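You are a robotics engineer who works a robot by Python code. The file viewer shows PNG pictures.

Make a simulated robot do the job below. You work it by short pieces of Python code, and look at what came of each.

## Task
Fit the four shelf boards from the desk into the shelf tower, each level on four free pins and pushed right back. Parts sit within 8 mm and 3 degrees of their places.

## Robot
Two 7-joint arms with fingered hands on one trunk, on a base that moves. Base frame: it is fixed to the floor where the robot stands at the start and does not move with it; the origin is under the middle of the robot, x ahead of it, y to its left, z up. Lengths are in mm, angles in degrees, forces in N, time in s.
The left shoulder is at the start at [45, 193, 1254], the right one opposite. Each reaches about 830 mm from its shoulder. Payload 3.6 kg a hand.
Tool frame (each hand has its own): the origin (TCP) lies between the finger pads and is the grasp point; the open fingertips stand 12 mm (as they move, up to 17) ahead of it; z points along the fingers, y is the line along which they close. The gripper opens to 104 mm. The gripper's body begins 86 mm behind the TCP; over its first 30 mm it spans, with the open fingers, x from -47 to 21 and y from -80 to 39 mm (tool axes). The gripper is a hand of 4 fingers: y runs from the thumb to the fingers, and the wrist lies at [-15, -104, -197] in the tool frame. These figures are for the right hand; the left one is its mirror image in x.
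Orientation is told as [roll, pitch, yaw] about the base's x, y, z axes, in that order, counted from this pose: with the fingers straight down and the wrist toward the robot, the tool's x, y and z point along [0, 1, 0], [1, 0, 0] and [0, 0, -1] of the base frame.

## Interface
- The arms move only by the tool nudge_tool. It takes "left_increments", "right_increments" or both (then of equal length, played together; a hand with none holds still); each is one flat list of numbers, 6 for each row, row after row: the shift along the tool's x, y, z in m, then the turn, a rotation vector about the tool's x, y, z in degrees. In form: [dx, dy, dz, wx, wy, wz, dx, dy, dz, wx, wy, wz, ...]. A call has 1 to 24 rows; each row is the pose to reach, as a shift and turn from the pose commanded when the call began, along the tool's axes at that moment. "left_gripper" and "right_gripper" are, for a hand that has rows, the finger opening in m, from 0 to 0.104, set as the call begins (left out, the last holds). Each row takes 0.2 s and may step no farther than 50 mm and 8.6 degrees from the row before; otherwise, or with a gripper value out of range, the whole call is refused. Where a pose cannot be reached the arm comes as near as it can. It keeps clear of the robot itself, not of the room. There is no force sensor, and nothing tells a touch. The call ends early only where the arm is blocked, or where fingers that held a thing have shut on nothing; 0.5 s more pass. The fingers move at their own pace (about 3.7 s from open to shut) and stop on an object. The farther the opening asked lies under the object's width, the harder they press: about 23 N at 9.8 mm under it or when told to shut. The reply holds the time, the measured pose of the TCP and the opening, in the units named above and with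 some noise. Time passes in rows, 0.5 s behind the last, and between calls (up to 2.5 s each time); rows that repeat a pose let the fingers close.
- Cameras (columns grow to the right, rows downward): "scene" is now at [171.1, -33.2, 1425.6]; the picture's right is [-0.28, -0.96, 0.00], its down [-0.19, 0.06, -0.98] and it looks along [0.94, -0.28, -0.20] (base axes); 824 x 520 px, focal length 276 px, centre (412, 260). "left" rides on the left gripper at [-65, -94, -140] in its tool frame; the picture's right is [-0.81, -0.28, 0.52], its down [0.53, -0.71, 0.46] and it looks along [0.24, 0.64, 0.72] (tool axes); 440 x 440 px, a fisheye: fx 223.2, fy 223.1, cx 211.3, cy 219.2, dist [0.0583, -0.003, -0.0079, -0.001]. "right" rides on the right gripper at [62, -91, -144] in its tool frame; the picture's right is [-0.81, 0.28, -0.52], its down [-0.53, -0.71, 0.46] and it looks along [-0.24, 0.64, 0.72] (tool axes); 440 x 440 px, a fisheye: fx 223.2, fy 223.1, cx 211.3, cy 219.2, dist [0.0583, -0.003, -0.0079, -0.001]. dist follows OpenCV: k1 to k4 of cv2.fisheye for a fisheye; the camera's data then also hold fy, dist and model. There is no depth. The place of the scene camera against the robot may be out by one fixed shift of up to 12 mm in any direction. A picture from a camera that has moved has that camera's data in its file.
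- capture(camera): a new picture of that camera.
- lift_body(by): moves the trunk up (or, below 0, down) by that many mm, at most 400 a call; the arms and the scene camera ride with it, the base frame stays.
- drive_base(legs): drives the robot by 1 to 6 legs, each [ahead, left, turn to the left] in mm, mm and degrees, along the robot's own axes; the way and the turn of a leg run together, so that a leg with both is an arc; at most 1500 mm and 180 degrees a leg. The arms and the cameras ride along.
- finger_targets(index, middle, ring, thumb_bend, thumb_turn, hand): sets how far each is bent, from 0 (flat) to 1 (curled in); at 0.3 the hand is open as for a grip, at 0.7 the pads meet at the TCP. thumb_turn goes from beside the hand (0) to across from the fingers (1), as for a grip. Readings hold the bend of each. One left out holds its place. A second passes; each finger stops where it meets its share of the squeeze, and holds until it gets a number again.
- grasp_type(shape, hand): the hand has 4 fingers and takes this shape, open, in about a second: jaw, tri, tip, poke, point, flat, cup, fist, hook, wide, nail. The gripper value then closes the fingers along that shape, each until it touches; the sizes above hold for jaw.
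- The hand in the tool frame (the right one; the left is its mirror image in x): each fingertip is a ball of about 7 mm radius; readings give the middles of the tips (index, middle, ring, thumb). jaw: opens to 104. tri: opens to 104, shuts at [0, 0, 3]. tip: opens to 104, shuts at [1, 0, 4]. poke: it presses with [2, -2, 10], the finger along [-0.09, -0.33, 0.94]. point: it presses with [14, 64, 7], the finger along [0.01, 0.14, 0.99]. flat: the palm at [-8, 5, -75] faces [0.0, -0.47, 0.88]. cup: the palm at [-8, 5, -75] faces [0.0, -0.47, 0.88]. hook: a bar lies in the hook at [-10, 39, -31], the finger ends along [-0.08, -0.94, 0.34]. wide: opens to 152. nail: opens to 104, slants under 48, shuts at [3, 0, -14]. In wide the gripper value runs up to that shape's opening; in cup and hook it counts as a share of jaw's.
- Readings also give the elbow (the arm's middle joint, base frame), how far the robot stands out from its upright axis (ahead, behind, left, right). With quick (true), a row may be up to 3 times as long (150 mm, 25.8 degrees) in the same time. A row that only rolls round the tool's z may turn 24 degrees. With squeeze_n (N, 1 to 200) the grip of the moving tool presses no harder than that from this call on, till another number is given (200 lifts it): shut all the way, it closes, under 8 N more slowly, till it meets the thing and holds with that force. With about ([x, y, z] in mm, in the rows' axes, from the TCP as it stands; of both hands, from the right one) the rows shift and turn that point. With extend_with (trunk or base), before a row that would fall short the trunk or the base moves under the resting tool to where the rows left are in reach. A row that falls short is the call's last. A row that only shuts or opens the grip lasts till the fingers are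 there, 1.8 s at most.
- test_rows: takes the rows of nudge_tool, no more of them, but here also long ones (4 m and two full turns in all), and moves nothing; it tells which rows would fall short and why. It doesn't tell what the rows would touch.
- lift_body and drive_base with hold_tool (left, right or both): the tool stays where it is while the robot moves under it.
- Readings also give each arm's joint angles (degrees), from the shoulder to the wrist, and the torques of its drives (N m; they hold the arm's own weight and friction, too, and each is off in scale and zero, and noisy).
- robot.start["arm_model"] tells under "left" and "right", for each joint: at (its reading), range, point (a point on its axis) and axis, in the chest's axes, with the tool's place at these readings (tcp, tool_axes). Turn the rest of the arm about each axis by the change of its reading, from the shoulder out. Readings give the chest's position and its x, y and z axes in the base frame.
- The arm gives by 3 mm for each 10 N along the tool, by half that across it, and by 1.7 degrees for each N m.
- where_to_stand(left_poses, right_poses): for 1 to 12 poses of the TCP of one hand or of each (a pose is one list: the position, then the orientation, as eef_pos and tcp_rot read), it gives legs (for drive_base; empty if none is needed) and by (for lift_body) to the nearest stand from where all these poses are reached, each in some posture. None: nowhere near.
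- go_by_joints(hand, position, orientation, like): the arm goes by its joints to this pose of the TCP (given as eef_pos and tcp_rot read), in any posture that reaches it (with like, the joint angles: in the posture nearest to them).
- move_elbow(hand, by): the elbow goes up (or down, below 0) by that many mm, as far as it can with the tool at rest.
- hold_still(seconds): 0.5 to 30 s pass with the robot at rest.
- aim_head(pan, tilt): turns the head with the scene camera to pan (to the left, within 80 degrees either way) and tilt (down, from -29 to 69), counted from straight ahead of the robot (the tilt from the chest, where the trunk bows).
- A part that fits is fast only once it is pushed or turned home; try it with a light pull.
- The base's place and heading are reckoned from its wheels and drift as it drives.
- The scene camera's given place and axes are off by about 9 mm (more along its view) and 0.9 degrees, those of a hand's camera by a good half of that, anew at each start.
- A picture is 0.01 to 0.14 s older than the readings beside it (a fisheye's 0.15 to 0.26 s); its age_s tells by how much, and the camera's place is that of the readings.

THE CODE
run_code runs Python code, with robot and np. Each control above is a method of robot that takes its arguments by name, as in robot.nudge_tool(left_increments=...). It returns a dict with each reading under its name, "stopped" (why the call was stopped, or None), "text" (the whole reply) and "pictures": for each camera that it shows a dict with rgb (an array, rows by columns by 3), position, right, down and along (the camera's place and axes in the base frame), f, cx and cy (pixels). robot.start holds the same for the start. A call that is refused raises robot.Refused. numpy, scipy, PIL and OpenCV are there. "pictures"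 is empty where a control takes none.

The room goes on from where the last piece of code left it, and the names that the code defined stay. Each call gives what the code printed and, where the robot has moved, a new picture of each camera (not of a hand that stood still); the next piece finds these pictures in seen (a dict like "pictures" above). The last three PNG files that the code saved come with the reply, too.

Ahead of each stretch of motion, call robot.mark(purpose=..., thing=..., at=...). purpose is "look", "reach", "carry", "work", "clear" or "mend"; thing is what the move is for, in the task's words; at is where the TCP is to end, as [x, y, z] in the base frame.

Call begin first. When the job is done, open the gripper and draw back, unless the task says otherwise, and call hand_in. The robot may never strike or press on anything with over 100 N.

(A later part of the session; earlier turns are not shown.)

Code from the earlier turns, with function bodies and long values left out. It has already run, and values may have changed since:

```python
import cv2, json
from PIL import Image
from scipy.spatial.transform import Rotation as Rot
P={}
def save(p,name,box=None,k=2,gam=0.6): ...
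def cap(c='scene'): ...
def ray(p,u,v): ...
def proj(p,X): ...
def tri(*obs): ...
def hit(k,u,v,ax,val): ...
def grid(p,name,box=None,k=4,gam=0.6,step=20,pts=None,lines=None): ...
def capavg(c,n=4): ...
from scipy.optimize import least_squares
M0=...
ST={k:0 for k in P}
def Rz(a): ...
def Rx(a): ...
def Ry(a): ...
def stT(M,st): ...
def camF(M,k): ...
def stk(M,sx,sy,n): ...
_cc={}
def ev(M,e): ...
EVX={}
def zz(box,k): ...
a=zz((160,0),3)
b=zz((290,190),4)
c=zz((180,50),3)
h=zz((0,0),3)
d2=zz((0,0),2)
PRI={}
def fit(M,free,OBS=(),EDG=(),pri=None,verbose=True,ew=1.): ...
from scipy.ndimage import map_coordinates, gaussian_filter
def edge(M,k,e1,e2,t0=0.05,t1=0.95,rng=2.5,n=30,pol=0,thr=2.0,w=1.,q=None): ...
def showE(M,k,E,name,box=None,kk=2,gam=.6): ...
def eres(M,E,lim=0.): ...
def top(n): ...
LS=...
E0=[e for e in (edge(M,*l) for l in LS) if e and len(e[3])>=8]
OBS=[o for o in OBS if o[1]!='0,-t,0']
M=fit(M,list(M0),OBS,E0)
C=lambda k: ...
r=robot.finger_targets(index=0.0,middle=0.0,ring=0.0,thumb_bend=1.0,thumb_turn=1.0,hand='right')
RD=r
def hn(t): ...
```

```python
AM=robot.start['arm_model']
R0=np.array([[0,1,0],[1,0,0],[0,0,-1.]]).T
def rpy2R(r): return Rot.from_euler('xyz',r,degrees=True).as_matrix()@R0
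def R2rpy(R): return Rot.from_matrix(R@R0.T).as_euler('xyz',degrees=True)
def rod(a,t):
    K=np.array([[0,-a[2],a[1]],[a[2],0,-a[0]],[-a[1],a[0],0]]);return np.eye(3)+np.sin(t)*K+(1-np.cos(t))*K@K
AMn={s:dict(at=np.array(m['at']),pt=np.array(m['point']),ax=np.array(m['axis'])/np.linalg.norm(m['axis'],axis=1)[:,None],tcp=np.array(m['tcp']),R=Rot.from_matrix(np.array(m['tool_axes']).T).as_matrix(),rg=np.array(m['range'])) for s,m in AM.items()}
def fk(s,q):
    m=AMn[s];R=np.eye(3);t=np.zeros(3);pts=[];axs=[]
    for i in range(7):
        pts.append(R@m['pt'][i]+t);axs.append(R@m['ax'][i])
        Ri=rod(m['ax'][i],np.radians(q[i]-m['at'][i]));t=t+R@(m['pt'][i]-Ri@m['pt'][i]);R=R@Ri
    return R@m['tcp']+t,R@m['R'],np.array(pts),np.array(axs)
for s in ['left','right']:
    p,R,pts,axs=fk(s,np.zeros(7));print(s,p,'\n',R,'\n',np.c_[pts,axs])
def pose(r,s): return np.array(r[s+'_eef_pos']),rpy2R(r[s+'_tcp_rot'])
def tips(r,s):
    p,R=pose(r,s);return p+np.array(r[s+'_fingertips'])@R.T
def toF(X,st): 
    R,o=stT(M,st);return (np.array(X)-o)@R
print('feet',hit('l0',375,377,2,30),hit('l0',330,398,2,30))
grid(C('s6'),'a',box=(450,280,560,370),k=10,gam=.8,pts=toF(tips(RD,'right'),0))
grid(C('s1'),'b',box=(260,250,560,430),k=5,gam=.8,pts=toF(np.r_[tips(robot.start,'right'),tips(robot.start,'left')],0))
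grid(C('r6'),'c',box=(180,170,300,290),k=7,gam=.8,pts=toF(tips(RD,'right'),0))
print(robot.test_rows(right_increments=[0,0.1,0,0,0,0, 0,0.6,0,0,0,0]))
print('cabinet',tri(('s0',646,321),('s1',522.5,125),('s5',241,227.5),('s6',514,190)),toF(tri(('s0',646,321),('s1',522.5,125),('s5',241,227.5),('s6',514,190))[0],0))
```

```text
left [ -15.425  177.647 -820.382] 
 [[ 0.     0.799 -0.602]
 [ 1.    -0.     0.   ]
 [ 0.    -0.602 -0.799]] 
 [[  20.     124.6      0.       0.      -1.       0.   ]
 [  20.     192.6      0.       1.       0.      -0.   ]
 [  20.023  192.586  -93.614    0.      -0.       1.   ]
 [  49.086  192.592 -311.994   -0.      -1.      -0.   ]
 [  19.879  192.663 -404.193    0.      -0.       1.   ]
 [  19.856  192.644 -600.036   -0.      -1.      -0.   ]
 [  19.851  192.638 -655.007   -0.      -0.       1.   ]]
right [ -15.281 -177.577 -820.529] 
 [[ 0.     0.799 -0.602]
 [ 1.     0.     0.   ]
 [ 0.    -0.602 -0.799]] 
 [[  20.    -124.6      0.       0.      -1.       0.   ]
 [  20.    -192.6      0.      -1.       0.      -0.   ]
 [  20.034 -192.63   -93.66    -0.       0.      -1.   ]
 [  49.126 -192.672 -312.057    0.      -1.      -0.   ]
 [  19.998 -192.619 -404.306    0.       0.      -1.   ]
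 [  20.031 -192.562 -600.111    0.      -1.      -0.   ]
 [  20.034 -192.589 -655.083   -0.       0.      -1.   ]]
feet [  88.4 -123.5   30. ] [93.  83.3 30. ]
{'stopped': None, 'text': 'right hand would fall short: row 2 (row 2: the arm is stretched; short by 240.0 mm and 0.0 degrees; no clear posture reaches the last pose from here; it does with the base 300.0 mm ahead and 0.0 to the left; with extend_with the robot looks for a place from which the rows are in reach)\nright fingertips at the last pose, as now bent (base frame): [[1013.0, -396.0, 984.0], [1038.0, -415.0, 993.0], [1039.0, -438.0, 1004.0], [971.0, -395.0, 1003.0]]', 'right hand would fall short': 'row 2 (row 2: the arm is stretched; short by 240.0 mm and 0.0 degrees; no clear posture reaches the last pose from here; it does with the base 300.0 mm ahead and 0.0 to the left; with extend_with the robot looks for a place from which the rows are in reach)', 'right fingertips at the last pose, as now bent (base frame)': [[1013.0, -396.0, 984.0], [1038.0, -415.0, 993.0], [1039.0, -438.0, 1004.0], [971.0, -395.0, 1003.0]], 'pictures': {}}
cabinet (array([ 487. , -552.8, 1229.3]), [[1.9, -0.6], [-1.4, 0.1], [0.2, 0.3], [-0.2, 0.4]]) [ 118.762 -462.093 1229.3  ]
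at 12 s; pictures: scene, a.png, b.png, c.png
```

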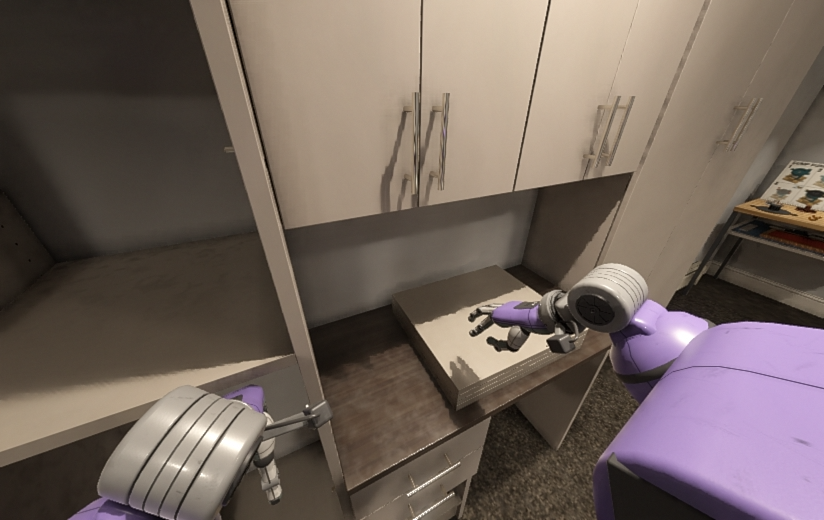

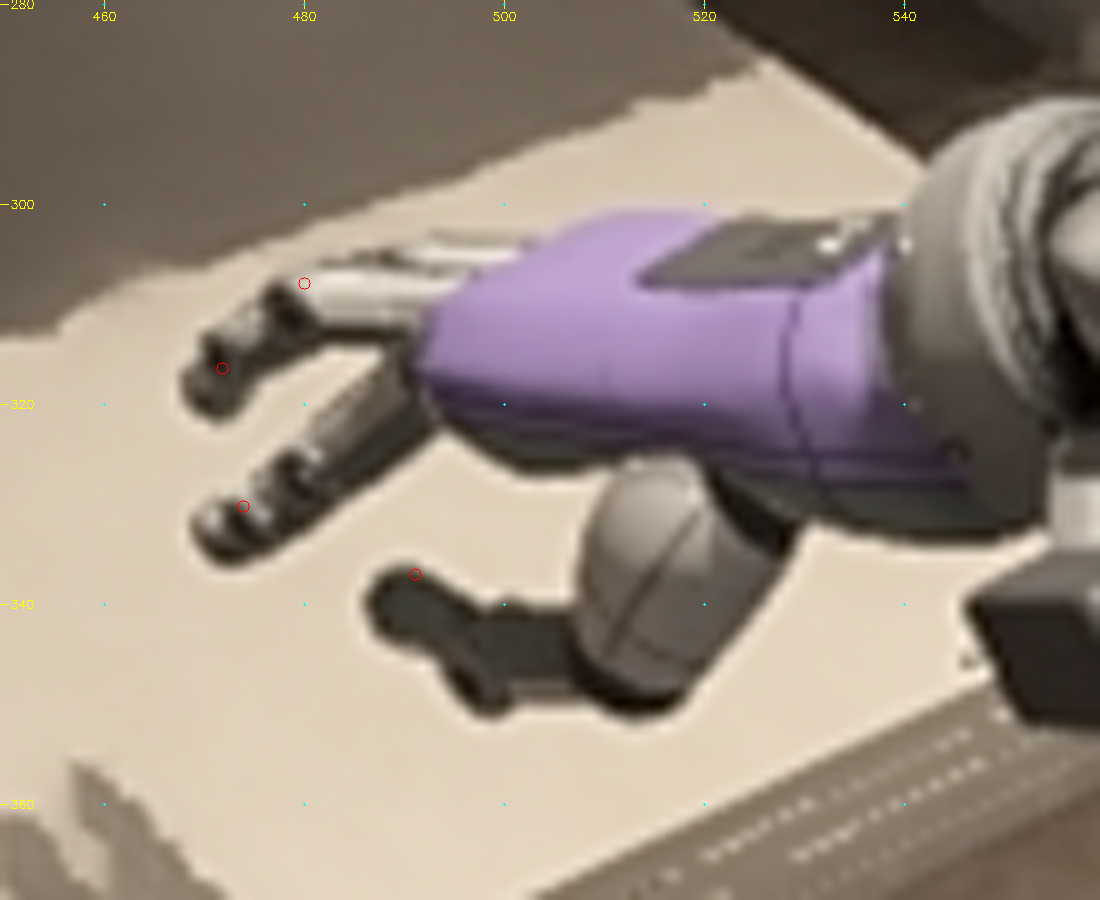

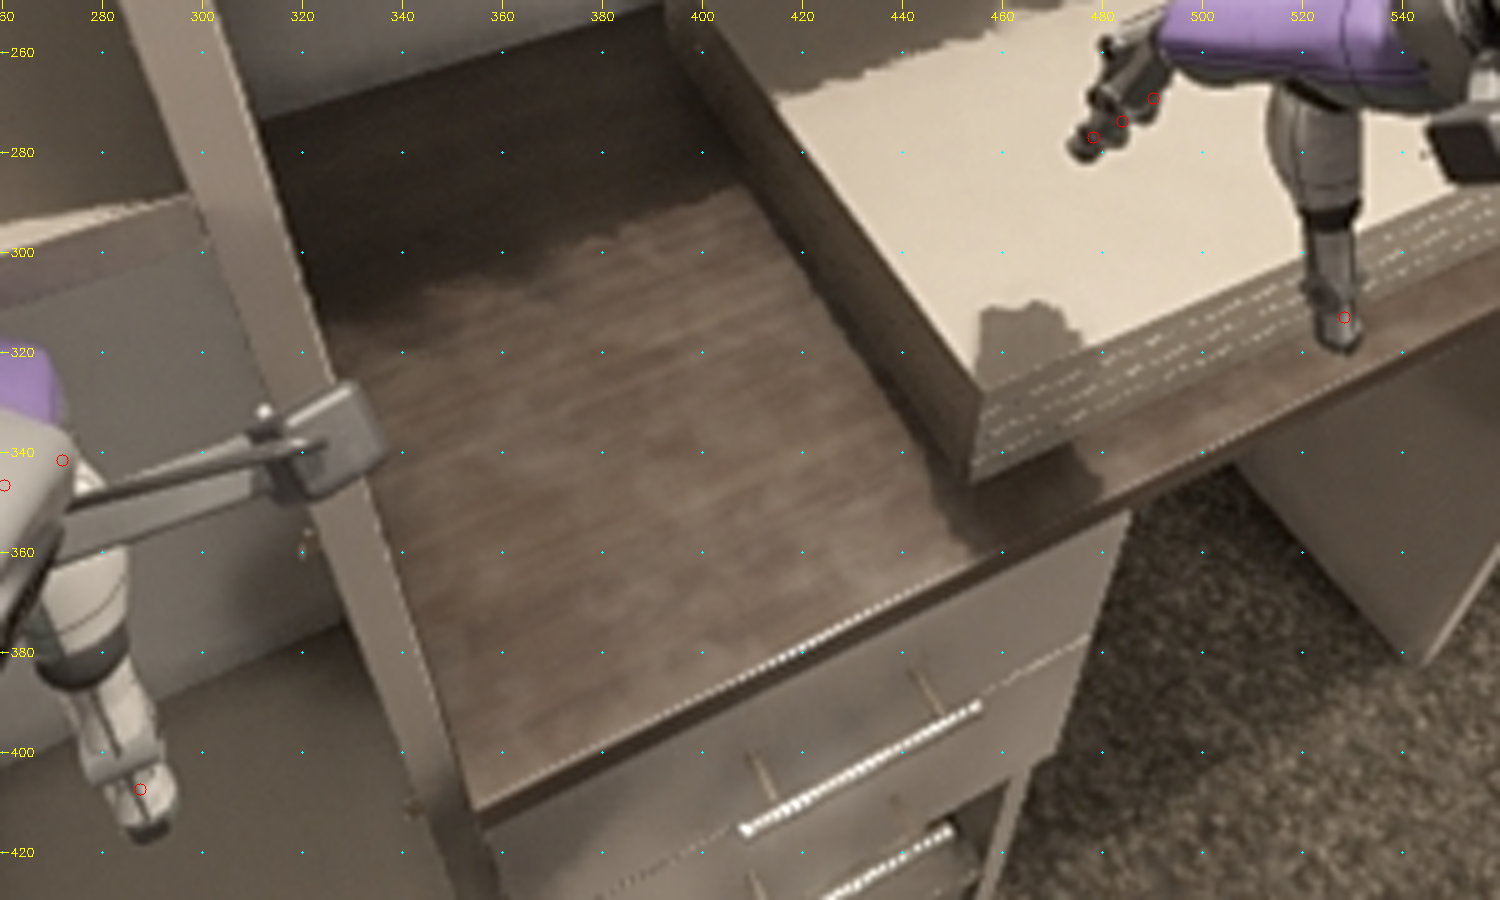

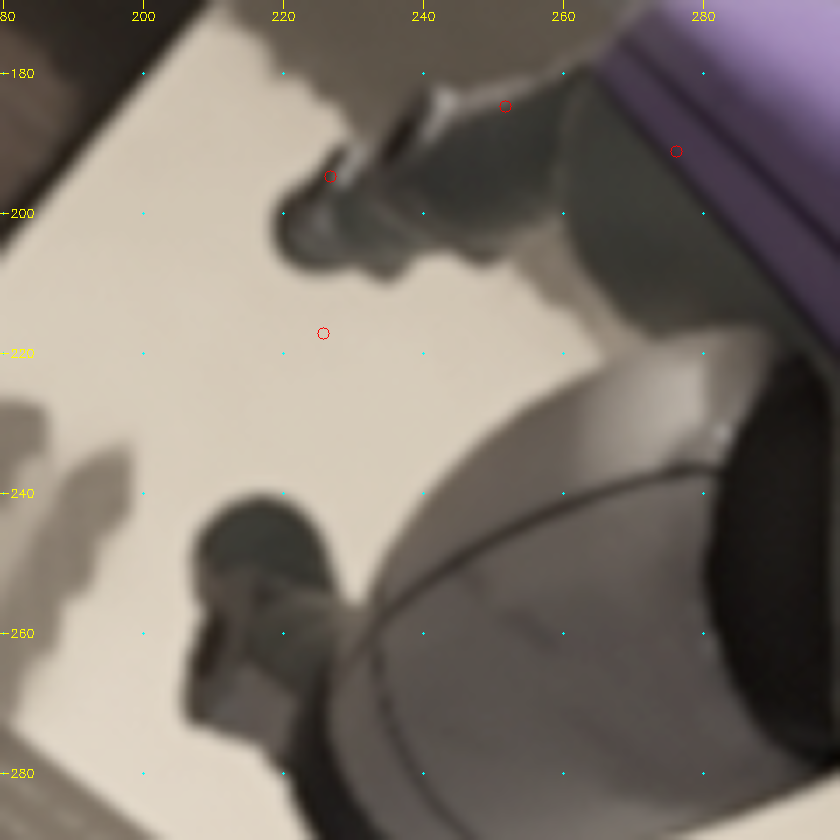

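```python
grid('r0','a',box=(160,180,300,370),k=6,gam=.8,pts=tips(robot.start,'right'))
grid('l0','b',box=(130,180,270,370),k=6,gam=.8,pts=tips(robot.start,'left'))
print(proj(P['r0'],tips(robot.start,'right')),proj(P['l0'],tips(robot.start,'left')),proj(P['r6'],tips(RD,'right')))
print(P['r6']['position'],P['r6']['along'])
```

```text
[[222.226 209.474]
 [235.943 218.869]
 [251.562 226.34 ]
 [187.535 332.964]] [[195.227 208.368]
 [181.276 217.262]
 [165.379 223.839]
 [225.829 331.138]] [[226.493 195.794]
 [250.33  186.039]
 [273.531 192.01 ]
 [225.665 217.051]]
[ 252.2 -343.5 1123.7] [ 0.643 -0.243 -0.726]
at 12 s; pictures: a.png, b.png
```

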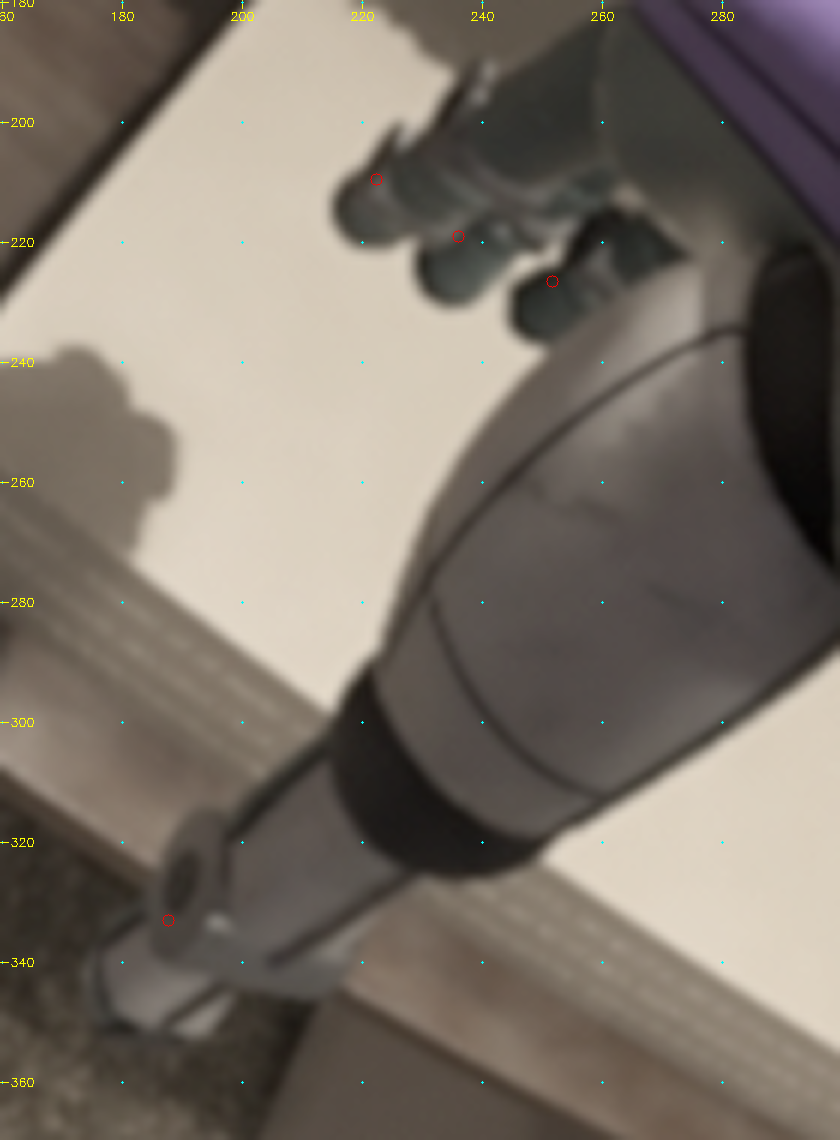

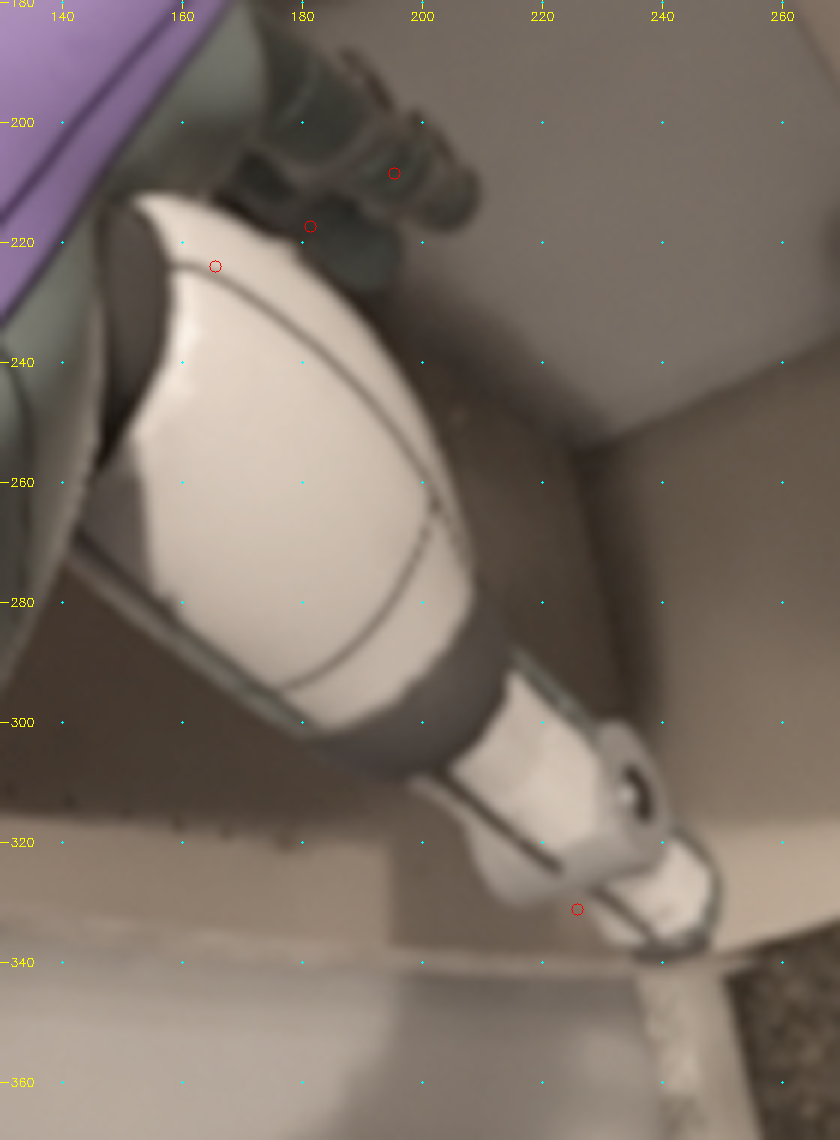

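```python
def bpx(M,st,x,y,z):
    R,o=stT(M,st);return (np.array([x,y,z])-o)@R
EVX['bpx']=bpx
def bp(st,X): return f'bpx(M,{st},{X[0]:.2f},{X[1]:.2f},{X[2]:.2f})'
tr=tips(robot.start,'right');tl=tips(robot.start,'left');t6=tips(RD,'right')
a=zz((160,180),6);b=zz((130,180),6);c=zz((260,250),5);d=zz((450,280),10)
OBS+=[('r0',bp(0,tr[0]),a(371,211)),('r0',bp(0,tr[1]),a(452,270)),('r0',bp(0,tr[2]),a(545,308)),('r0',bp(0,tr[3]),a(150,978)),
('l0',bp(0,tl[0]),b(443,194)),('l0',bp(0,tl[1]),b(366,258)),('l0',bp(0,tl[3]),b(662,892)),
('s1',bp(0,tr[0]),c(1086,145)),('s1',bp(0,tr[1]),c(1113,131)),('s1',bp(0,tr[2]),c(1143,108)),('s1',bp(0,tr[3]),c(1338,329)),('s1',bp(0,tl[3]),c(145,810)),
('s6',bp(0,t6[0]),d(226,531)),('s6',bp(0,t6[1]),d(214,387))]
LS+=[('s6',*e) for e in top(4)]+[('s6','xd,yd0,zd','xd,yd1,zd'),('s6','0,0,1100','0,0,1500'),('s6','0,-t,1100','0,-t,1500'),('s6','sf,0,zA','sf,W,zA')]
M=fit(M,list(M0),OBS,E0,verbose=False)
E0=[e for e in (edge(M,*l,rng=1.5) for l in LS) if e and len(e[3])>=9]
M=fit(M,list(M0),OBS,E0)
for k,e,uv in OBS:
    d=proj(camF(M,k),ev(M,e))[0]-uv
    if np.linalg.norm(d)>1.2: print(k,e,d)
o1,d1=ray(C('r6'),216.5,249);o2,d2_=ray(C('s6'),490,340)
def tri2(rs):
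    A=sum(np.eye(3)-np.outer(d,d) for o,d in rs);b=sum((np.eye(3)-np.outer(d,d))@o for o,d in rs);return np.linalg.solve(A,b)
X=tri2([(o1,d1),(o2,d2_)]);R,o=stT(M,0);p,Rr=pose(RD,'right');tt=(R@X+o-p)@Rr;print('thumb',tt,hn(tt))
```

```text
yaw=-7.86±0.05; ox=430.26±1.10; oy=-78.89±0.55; W=386.99±1.26; t=18.61±0.20; D=439.77±1.99; sf=3.55±0.57; zA=1108.18±0.94; th=19.11±0.17; zB=1600.16±1.28; zC=1854.14±2.06; xf=46.95±0.93; xb=393.44±2.39; z4=1346.77±0.85; z3=874.99±2.23; z2=624.70±4.40; z1=368.11±7.93; xd=-26.18±1.10; zd=759.67±1.87; yd0=-21.16±0.82; yd1=-928.84±3.67; xw=439.67±2.29; bx=201.97±1.59; by=-508.59±1.67; byaw=-0.65±0.08; bw=438.57±1.63; bd=386.04±1.46; xh=45.80±0.44; zh=1334.49±0.78; hp=31.95±0.10; xu=100.00±300.00; zu=1200.00±300.00; scenetx=-5.67±0.43; scenety=-2.54±0.40; scenetz=-0.12±0.38; scenerx=-0.20±0.04; scenery=-0.29±0.04; scenerz=-0.53±0.02; lefttx=-10.67±0.61; leftty=-2.21±0.70; lefttz=-7.26±1.10; leftrx=0.19±0.13; leftry=0.57±0.09; leftrz=0.16±0.10; righttx=0.78±0.50; rightty=-5.14±0.63; righttz=3.83±1.17; rightrx=-0.07±0.09; rightry=0.22±0.10; rightrz=-0.29±0.07; sbx=-6.15±0.85; sby=-2.65±0.73; sbz=-0.75±0.95 rms 0.43
s1 0,0,0 [0.846 1.146]
s1 xf,5,z4 [ 3.116 -0.432]
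s0 xf,5,z4 [1.201 0.343]
s0 stk(1,1,4) [-1.847 -0.392]
s0 stk(1,-1,4) [-1.051 -0.897]
s4 sf,W,zA [-1.134  0.85 ]
s4 xf,W-5,z3 [-1.757  0.196]
r0 stk(1,1,4) [-0.906 -1.808]
r0 stk(-1,1,4) [ 1.367 -2.646]
r0 xd,yd0,zd [-2.167 -0.477]
l0 sf,0,zA [ 2.484 -1.877]
l0 sf,0,zA-th [ 2.023 -0.145]
l0 xd,yd0,zd [1.378 0.588]
l0 xf,5,z3 [ 1.959 -1.385]
l0 bpx(M,0,478.00,-1.30,978.20) [-0.197 -2.3  ]
l0 bpx(M,0,360.20,-11.30,980.30) [-1.574  1.071]
s1 bpx(M,0,360.20,-11.30,980.30) [ 0.276 -2.353]
thumb [-8.07  36.376  9.645] [[-8.1 67.4 60. ]]
at 12 s; pictures: none, as the robot has not moved
```

```python
WR={'right':np.array([-15,-104.4,-197.4]),'left':np.array([15,-104.4,-197.4])}
def ik_all(s,p,R,n=72):
    """chest-frame pose -> list of joint vectors (deg) over the elbow circle"""
    sg=1 if s=='left' else -1
    Mi=np.diag([1,sg,1]);p=Mi@p;R=Mi@R@np.diag([sg,1,1])
    w=p+R@WR['left']-np.array([20,192.6,0]);d=np.linalg.norm(w)
    l1=np.hypot(29.1,312);l2=np.hypot(29.1,288);c=(d*d-l1*l1-l2*l2)/(2*l1*l2)
    if abs(c)>1: return np.zeros((0,7))
    q4=np.arccos(c)+np.arctan2(29.1,312)+np.arctan2(29.1,288)
    R4=rod([0,-1,0],q4);w0=np.array([29.1,0,-312])+R4@np.array([-29.1,0,-288]);u=w/d;u0=w0/d
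    ax=np.cross(u0,u);Ra=rod(ax/max(np.linalg.norm(ax),1e-9),np.arctan2(np.linalg.norm(ax),u0@u))
    Rs=Rot.from_rotvec(np.outer(np.linspace(0,2*np.pi,n,endpoint=False),u)).as_matrix()@Ra
    e=Rot.from_matrix(Rs).as_euler('YXZ',degrees=True)
    T0=np.array([[0,.7986,-.6018],[1,0,0],[0,-.6018,-.7986]])
    Rw=np.transpose(Rs@R4,(0,2,1))@(R@T0.T);f=Rot.from_matrix(Rw).as_euler('ZYZ',degrees=True)
    wr=lambda a:(a+180)%360-180
    A=np.c_[-e[:,0],e[:,1],e[:,2],np.full(n,np.degrees(q4)),f[:,0],-f[:,1],f[:,2]]
    B=A.copy();B[:,4]=wr(A[:,4]+180);B[:,5]*=-1;B[:,6]=wr(A[:,6]+180)
    return np.r_[A,B]
RG=AMn['left']['rg']
def margin(Q): return np.minimum(Q-RG[:,0],RG[:,1]-Q).min(1)
def chest(r): return np.array(r['chest position']),np.array(r['chest axes']).T
import warnings;warnings.filterwarnings('ignore')
for s in ['left','right']:
    cp,cR=chest(RD);p,R=pose(RD,s);Q=ik_all(s,cR.T@(p-cp),cR.T@R,720);i=np.argmin(np.abs(Q-RD[s+'_joint angles']).sum(1));print(Q[i].round(1),RD[s+'_joint angles'])
def best(s,p,R,cp,cR,like=None):
    Q=ik_all(s,cR.T@(p-cp),cR.T@R)
    if len(Q)==0: return None,-99
    m=np.minimum(margin(Q),Q[:,1]+10)
    i=np.argmax(m if like is None else np.minimum(m,8)*50-np.abs(Q-like).sum(1));return Q[i].round(0),round(m[i])
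def Rdown(yaw,pitch=0): return Rz(yaw)@Ry(pitch)@R0   # pitch>0: tool z leans to the robot
TIP={'right':np.array([6,59,3.]),'left':np.array([-6,59,3.])}
def turnpath(c0,dX,a0=-0.65,n=18,arm=175):
    out=[];c=np.array(c0,float);v0=dX/0.637
    for i in range(n+1):
        u=i/n;th=a0+(-90-a0)*u
        if i: 
            um=(i-.5)/n;c=c+Rz(a0+(-90-a0)*um)@np.array([-v0*(1-um)*np.pi/2/n,0,0])
        out.append((c.copy(),th,c+Rz(th)@np.array([-199.5,arm,0]),c+Rz(th)@np.array([199.5,-arm,0])))
    return out
TP=turnpath([202,-509,812],70,n=6)
for xs,zs in [(-400,1260),(-360,1260),(-320,1260),(-370,1200)]:
  for pit in (0,15):
    cp=np.array([xs+25,-490,zs]);cR=Ry(19)
    print(xs,zs,pit,[ (best('left',L-Rdown(8,pit)@TIP['left'],Rdown(8,pit),cp,cR)[1],best('right',Rr-Rdown(12+4*i,pit)@TIP['right'],Rdown(12+4*i,pit),cp,cR)[1]) for i,(c,th,L,Rr) in enumerate(TP)])
for t in TP: print(t)
P['r6']=capavg('right');grid(C('r6'),'c',box=(180,170,300,300),k=7,gam=.8,pts=toF(tips(RD,'right'),0))
```

```text
[  50.1    6.5  -47.8  123.    -0.  -114.2   48.1] [50.2, 6.9, -47.8, 122.9, 0.3, -113.8, 48.2]
[ -6.3  44.2  40.3 129.9  56.  -81.7   5.2] [-5.8, 44.3, 39.8, 129.9, 55.7, -81.8, 5.6]
-400 1260 0 [(15, -99), (19, 34), (26, 58), (37, 56), (51, 40), (54, 28), (40, 18)]
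-400 1260 15 [(18, -99), (23, -99), (32, 50), (45, 62), (58, 43), (47, 29), (28, 17)]
-360 1260 0 [(10, -99), (13, 49), (20, 63), (30, 47), (42, 33), (56, 22), (48, 13)]
-360 1260 15 [(12, -99), (16, 36), (24, 58), (36, 51), (51, 35), (55, 22), (41, 11)]
-320 1260 0 [(6, 38), (8, 57), (14, 53), (23, 39), (34, 27), (46, 17), (53, 9)]
-320 1260 15 [(6, -99), (10, 48), (17, 60), (28, 42), (41, 27), (56, 15), (48, 6)]
-370 1200 0 [(1, 18), (5, 52), (12, 58), (23, 41), (36, 26), (51, 14), (50, 4)]
-370 1200 15 [(5, -99), (10, 41), (19, 60), (32, 47), (47, 30), (54, 16), (43, 5)]
(array([ 202., -509.,  812.]), -0.65, array([   4.498, -331.748,  812.   ]), array([ 399.502, -686.252,  812.   ]))
(array([ 175.891, -505.286,  812.   ]), -15.541666666666666, array([  30.575, -283.231,  812.   ]), array([ 321.207, -727.341,  812.   ]))
(array([ 156.028, -496.86 ,  812.   ]), -30.43333333333333, array([  72.659, -244.917,  812.   ]), array([ 239.397, -748.802,  812.   ]))
(array([ 142.781, -486.556,  812.   ]), -45.324999999999996, array([ 126.96, -221.65,  812.  ]), array([ 158.603, -751.461,  812.   ]))
(array([ 135.529, -477.011,  812.   ]), -60.21666666666666, array([ 188.317, -216.937,  812.   ]), array([  82.741, -737.085,  812.   ]))
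(array([ 132.796, -470.359,  812.   ]), -75.10833333333333, array([ 250.648, -232.585,  812.   ]), array([  14.943, -708.132,  812.   ]))
(array([ 132.485, -467.981,  812.   ]), -90.0, array([ 307.485, -268.481,  812.   ]), array([ -42.515, -667.481,  812.   ]))
at 12 s; pictures: c.png
```

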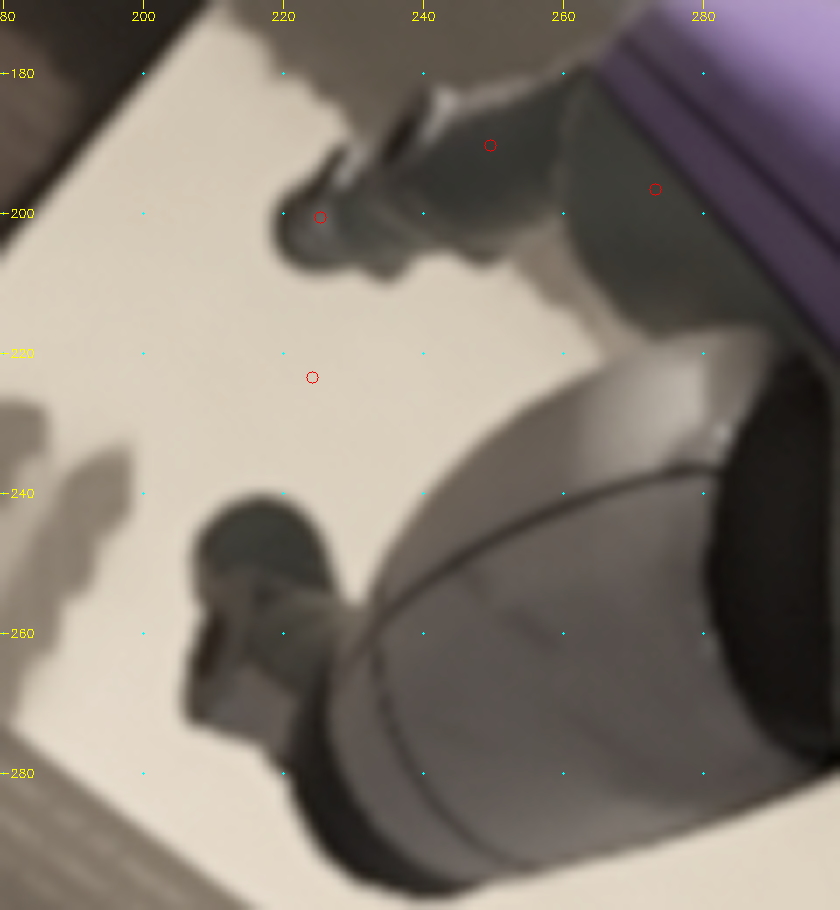

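```python
from scipy.spatial.transform import Slerp
from scipy.interpolate import PchipInterpolator
SIDES=['left','right']
CMD={s:pose(RD,s) for s in SIDES}
STN=0
def F2B(p,R=None):
    Q,o=stT(M,STN);return Q@np.array(p,float)+o if R is None else (Q@np.array(p,float)+o,Q@R)
def B2F(p,R=None):
    Q,o=stT(M,STN);return (np.array(p,float)-o)@Q if R is None else ((np.array(p,float)-o)@Q,Q.T@R)
def cur(s): return B2F(*CMD[s])
def baseF():
    x,y,h_=RD['robot x, y, heading'];p=B2F([x,y,0]);return np.array([p[0],p[1],h_-M['yaw'+(str(STN) if STN else '')]])
def mark(purpose,thing,atF): robot.mark(purpose=purpose,thing=thing,at=[round(float(v),1) for v in F2B(atF)])
def show(r=None,full=False):
    r=r or RD
    print('t',r['t'],'stopped',r['stopped'],'base',baseF().round(1),'chest',B2F(r['chest position']).round(0),'bow',round(np.degrees(np.arcsin(-r['chest axes'][0][2])),1),'travel',r['trunk travel left (down, up)'],'out',r['stands out'])
    for s in SIDES:
        p,R=B2F(*pose(r,s));pc,Rc=cur(s)
        print(' ',s,p.round(1),'err',(p-pc).round(1),np.degrees(Rot.from_matrix(R@Rc.T).as_rotvec()).round(1),'w',r[s+'_width'],'bend',r[s+'_bend'],'elbow',B2F(r[s+'_elbow']).round(0),'\n      q',r[s+'_joint angles'],'tq',r[s+'_joint torques'])
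        if full: print('      tips',r[s+'_fingertips'],'\n      F',B2F(tips(r,s)).round(1).tolist())
    known=set(robot.start)
    for k in r:
        if k not in known: print('  !',k,r[k])
def rows(s,path):
    p0,Rr=CMD[s];out=[]
    for p,R in path:
        p,R=F2B(p,R);out+=list(Rr.T@(p-p0)/1000)+list(np.degrees(Rot.from_matrix(Rr.T@R).as_rotvec()))
    return [float(v) for v in out]
LOG=[]
def run(left=None,right=None,lg=None,rg=None,**kw):
    global RD
    ps={s:p for s,p in (('left',left),('right',right)) if p is not None};n=len(next(iter(ps.values())))
    nc=-(-n//24);sz=-(-n//nc)
    for i in range(0,n,sz):
        a={s+'_increments':rows(s,p[i:i+sz]) for s,p in ps.items()}
        if i==0:
            if lg is not None: a['left_gripper']=lg/1000
            if rg is not None: a['right_gripper']=rg/1000
        RD=robot.nudge_tool(**a,**kw);LOG.append(RD)
        for s,p in ps.items(): CMD[s]=F2B(*p[i:i+sz][-1])
        bad=RD['stopped'] or any(np.linalg.norm(CMD[s][0]-pose(RD,s)[0])>15 for s in ps)
        if bad:
            print('STOPPED/SHORT',RD['stopped'],[l for l in RD['text'].split('\n') if l.split(':')[0] not in robot.start]);show()
            for s in ps: CMD[s]=pose(RD,s)
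            return False
    return True
def test(left=None,right=None):
    ps={s:p for s,p in (('left',left),('right',right)) if p is not None};n=len(next(iter(ps.values())))
    ix=np.unique(np.linspace(0,n-1,min(n,24)).round().astype(int))
    r=robot.test_rows(**{s+'_increments':rows(s,[p[i] for i in ix]) for s,p in ps.items()})
    t=[l for l in r['text'].split('\n') if 'fingertips' not in l];print('test:',t);return not any('row ' in l for l in t)
def ang(A,B): return np.degrees(Rot.from_matrix(A.T@B).magnitude())
def curve(wps,step,turn):
    d=np.r_[0,np.cumsum([max(np.linalg.norm(b[0]-a[0])/step,ang(a[1],b[1])/turn,1e-3) for a,b in zip(wps,wps[1:])])]
    pi=PchipInterpolator(d,np.array([w[0] for w in wps],float));sl=Slerp(d,Rot.from_matrix([w[1] for w in wps]))
    u=np.linspace(0,d[-1],300);pp=pi(u);rr=sl(u)
    ds=np.maximum(np.linalg.norm(np.diff(pp,axis=0),axis=1)/step,np.degrees((rr[:-1].inv()*rr[1:]).magnitude())/turn)+1e-9
    L=np.r_[0,np.cumsum(ds)]
    def f(t):
        x=min(np.interp(t*L[-1],L,u),d[-1]);return pi(x),sl(x).as_matrix()
    return f,L[-1]
def prof(L,ease):
    n=max(1,int(np.ceil(L+ease)));v=np.minimum(1,np.minimum(np.arange(1,n+1),np.arange(n,0,-1))/(ease+1));return np.cumsum(v)/v.sum()
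def plan(left=None,right=None,step=45,turn=8,ease=1,start=None):
    cs={s:curve([(start or {}).get(s) or cur(s)]+[(np.array(p,float),R) for p,R in w],step,turn) for s,w in (('left',left),('right',right)) if w is not None}
    ts=prof(max(c[1] for c in cs.values()),ease)
    return {s:[c[0](t) for t in ts] for s,c in cs.items()}
def ride(r):
    global RD
    for s in SIDES:
        p0,Ra=pose(RD,s);p1,Rb=pose(r,s);D=Rb@Ra.T;CMD[s]=(p1+D@(CMD[s][0]-p0),D@CMD[s][1])
    RD=r;LOG.append(r)
    if r['stopped']: print('STOPPED',r['stopped'])
    return not r['stopped']
def drive(*goals,**kw):
    b=baseF();legs=[]
    for g in goals:
        g=np.array(g,float);dh=g[2]-b[2];v=Rz(-b[2]-dh/2)@np.r_[g[:2]-b[:2],0]/np.sinc(dh/360);legs.append([float(v[0]),float(v[1]),float(dh)]);b=g
    return ride(robot.drive_base(legs=legs,**kw))
def lift(by,**kw): return ride(robot.lift_body(by=float(by),**kw))
def upd(r):
    global RD
    RD=r;LOG.append(r);return r
mark('reach','top shelf boards',B2F([266,166,910]))
pl=plan(left=[B2F([266,166,910],Rdown(8,10))],right=[B2F([330,-190,930],Rdown(12,5))])
if test(**pl):
    run(**pl)
    for s in SIDES: upd(robot.finger_targets(index=0.3,middle=0.3,ring=0.3,thumb_bend=0.0,thumb_turn=0.0,hand=s))
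    show(full=True)
```

```text
test: ['left hand would fall short: row 5, 6, 7 (row 5: joint 4 at its end (1 is at the shoulder); short by 33.0 mm and 1.0 degrees; the last pose is in reach with the trunk moved by 50.0 mm; with extend_with the robot looks for a place from which the rows are in reach)', 'right hand would fall short: row 6, 7 (row 6: joint 4 at its end (1 is at the shoulder); short by 25.0 mm and 1.0 degrees; the last pose is in reach with the trunk moved by 50.0 mm; with extend_with the robot looks for a place from which the rows are in reach)']
at 12 s; pictures: scene
```

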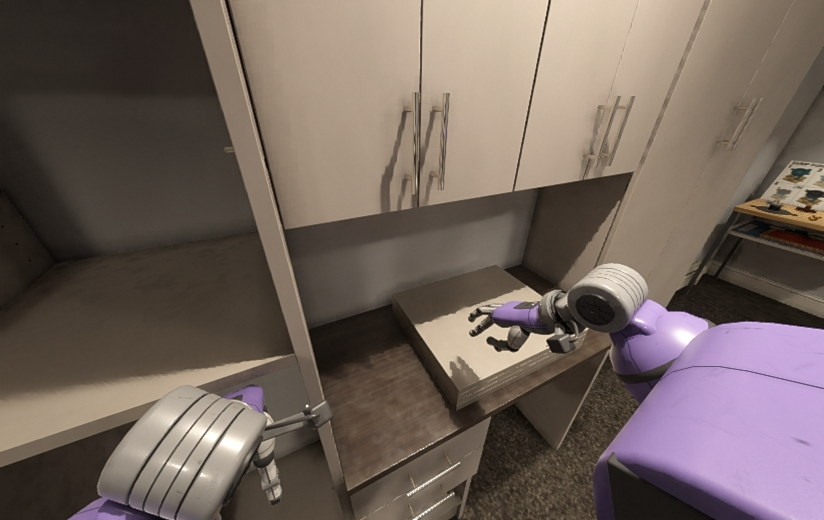

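```python
mark('reach','top shelf boards',B2F([285,166,820]))
pl=plan(left=[B2F([370,60,890],Rdown(4,5)),B2F([285,166,820],Rdown(8,10))],right=[B2F([400,-215,905],Rdown(12,5))])
if test(**pl):
    run(**pl)
    for s in SIDES: upd(robot.finger_targets(index=0.3,middle=0.3,ring=0.3,thumb_bend=0.0,thumb_turn=0.0,hand=s))
    show(full=True)
```

```text
test: ['every row is in reach']
at 12 s; pictures: scene
```

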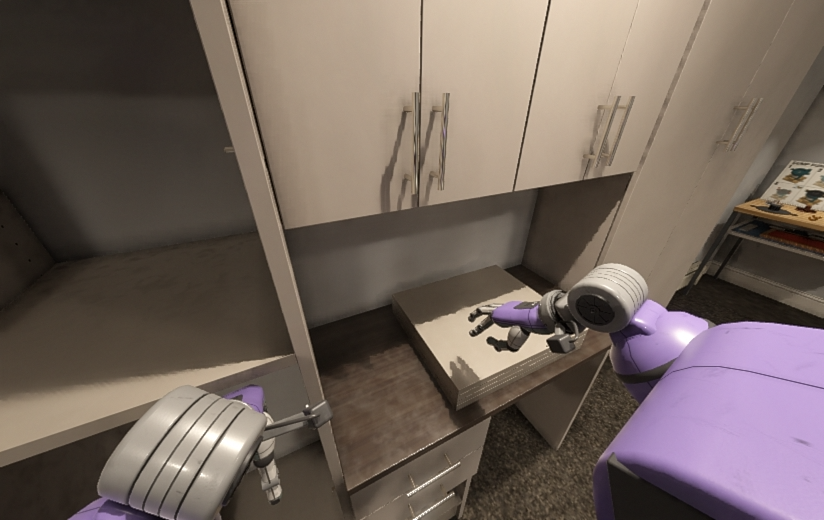

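```python
def test(left=None,right=None):
    ps={s:p for s,p in (('left',left),('right',right)) if p is not None};n=len(next(iter(ps.values())))
    ix=np.unique(np.linspace(0,n-1,min(n,24)).round().astype(int))
    r=robot.test_rows(**{s+'_increments':rows(s,[p[i] for i in ix]) for s,p in ps.items()})
    t=[l for l in r['text'].split('\n') if 'fingertips' not in l]
    ok=t==['every row is in reach']
    if not ok: print('test:',t)
    return any('every row is in reach' in l for l in t)
if test(**pl):
    run(**pl)
    for s in SIDES: upd(robot.finger_targets(index=0.3,middle=0.3,ring=0.3,thumb_bend=0.0,thumb_turn=0.0,hand=s))
    show(full=True)
    for s in SIDES: print(hn(RD[s+'_fingertips']))
```

```text
t 16.9 stopped None base [-435.3   19.7    8.1] chest [-411.   24. 1260.] bow 19.0 travel [-479.0, 57.0] out [487.0, 260.0, 467.0, 458.0]
  left [-177.1  223.3  819. ] err [ 0.2  0.5 -1. ] [ 0.1  0.  -0.2] w 139.4 bend [0.3, 0.3, 0.3, 0.02, 0.39] elbow [-463.  412. 1012.] 
      q [9.6, 42.7, -35.3, 135.6, 3.8, -85.1, 59.4] tq [4.42, 6.42, 3.65, 6.17, -0.44, 0.29, -0.05]
      tips [[-6.9, 57.5, 3.5], [10.5, 58.8, 3.9], [27.9, 60.0, -0.1], [-82.1, -69.5, -40.3]] 
      F [[-121.3, 231.7, 805.6], [-124.9, 248.8, 805.0], [-127.7, 266.1, 808.7], [-214.2, 127.6, 870.6]]
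  right [  -9.1 -139.5  905.4] err [ 2.3 -0.5  0.4] [-0.2  0.2  0.1] w 149.8 bend [0.16, 0.23, 0.28, 0.29, 0.02] elbow [-299. -349. 1007.] 
      q [21.9, 38.6, -11.5, 128.1, 31.9, -85.2, 20.0] tq [6.92, 5.8, 4.48, 4.57, -0.11, 0.63, 0.09]
      tips [[7.0, 77.6, -6.2], [-11.1, 70.8, 4.0], [-27.9, 61.8, 0.6], [108.0, -29.4, -81.1]] 
      F [[61.7, -106.3, 904.5], [60.7, -126.0, 895.0], [58.2, -144.7, 899.2], [-66.6, -45.3, 988.6]]
[[ -6.9  83.2  44.7]
 [ 10.5  84.5  44.4]
 [ 27.9  83.7  40.3]
 [-82.1 -49.5  65.6]]
[[  7.   96.4  26.7]
 [-11.1  95.2  38.9]
 [-27.9  85.6  40.1]
 [108.  -33.2  10.7]]
at 17 s; pictures: scene, right, left
```

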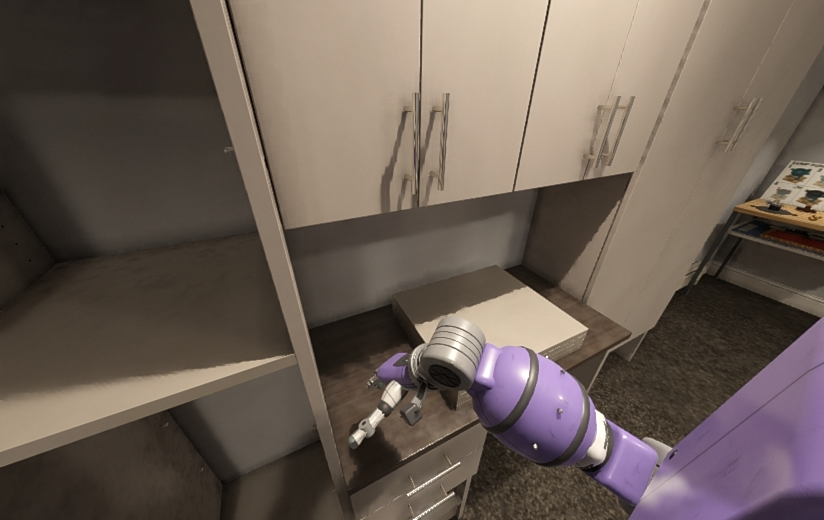

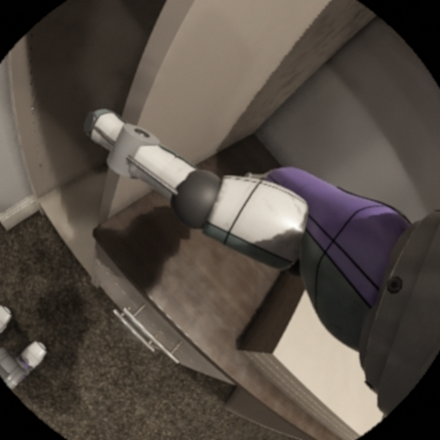

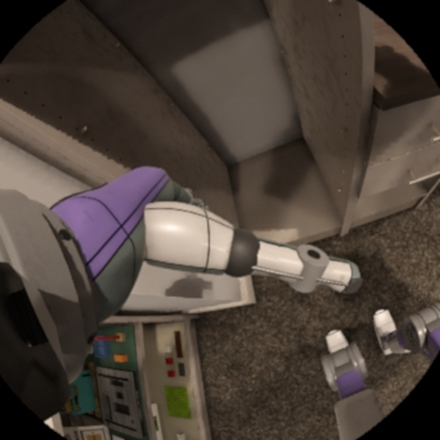

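```python
mark('look','free pins of the shelf tower',cur('left')[0])
upd(robot.aim_head(pan=5,tilt=55))
def snap(tag,cams=('scene','left','right'),n=3):
    for c in cams: P[c[0]+tag]=capavg(c,n);ST[c[0]+tag]=STN
    RS[tag]=RD
RS={}
snap('7');show(full=True)
def pins(): return np.array([[M[x],y,M[z]] for x in('xf','xb') for y in (5,M['W']-5) for z in ('z1','z2','z3','z4')])
grid(C('s7'),'a',box=(250,150,520,420),k=5,gam=.5,pts=pins())
grid(C('l7'),'b',box=(60,0,380,260),k=4,gam=.5,pts=pins())
grid(C('r7'),'c',box=(0,0,200,300),k=4,gam=.5,pts=pins())
```

```text
t 18.4 stopped None base [-435.3   19.7    8.1] chest [-411.   24. 1260.] bow 19.0 travel [-479.0, 57.0] out [484.0, 260.0, 467.0, 458.0]
  left [-177.1  223.3  819. ] err [ 0.2  0.5 -1. ] [ 0.1  0.  -0.2] w 156.0 bend [0.3, 0.3, 0.3, 0.05, 0.0] elbow [-463.  412. 1012.] 
      q [9.6, 42.7, -35.3, 135.6, 3.8, -85.1, 59.4] tq [4.04, 6.54, 3.88, 6.09, -0.48, 0.39, -0.06]
      tips [[-6.9, 57.5, 3.5], [10.5, 58.8, 3.9], [27.9, 60.0, -0.1], [-108.6, -44.6, -88.5]] 
      F [[-121.3, 231.7, 805.6], [-124.9, 248.8, 805.0], [-127.7, 266.1, 808.7], [-175.3, 110.8, 913.7]]
  right [  -9.  -139.5  905.4] err [ 2.4 -0.5  0.4] [-0.2  0.2  0.1] w 154.9 bend [0.3, 0.3, 0.3, 0.09, 0.0] elbow [-299. -349. 1007.] 
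      q [22.0, 38.6, -11.5, 128.1, 31.8, -85.2, 20.0] tq [7.07, 5.96, 4.55, 4.67, -0.13, 0.58, 0.07]
      tips [[6.0, 58.7, 2.9], [-10.7, 59.2, 3.8], [-27.8, 60.2, -0.3], [108.1, -43.1, -88.2]] 
      F [[43.7, -114.0, 897.2], [49.8, -129.5, 896.3], [56.9, -145.1, 900.3], [-78.8, -49.6, 997.0]]
at 18 s; pictures: scene, right, left, a.png, b.png, c.png
```

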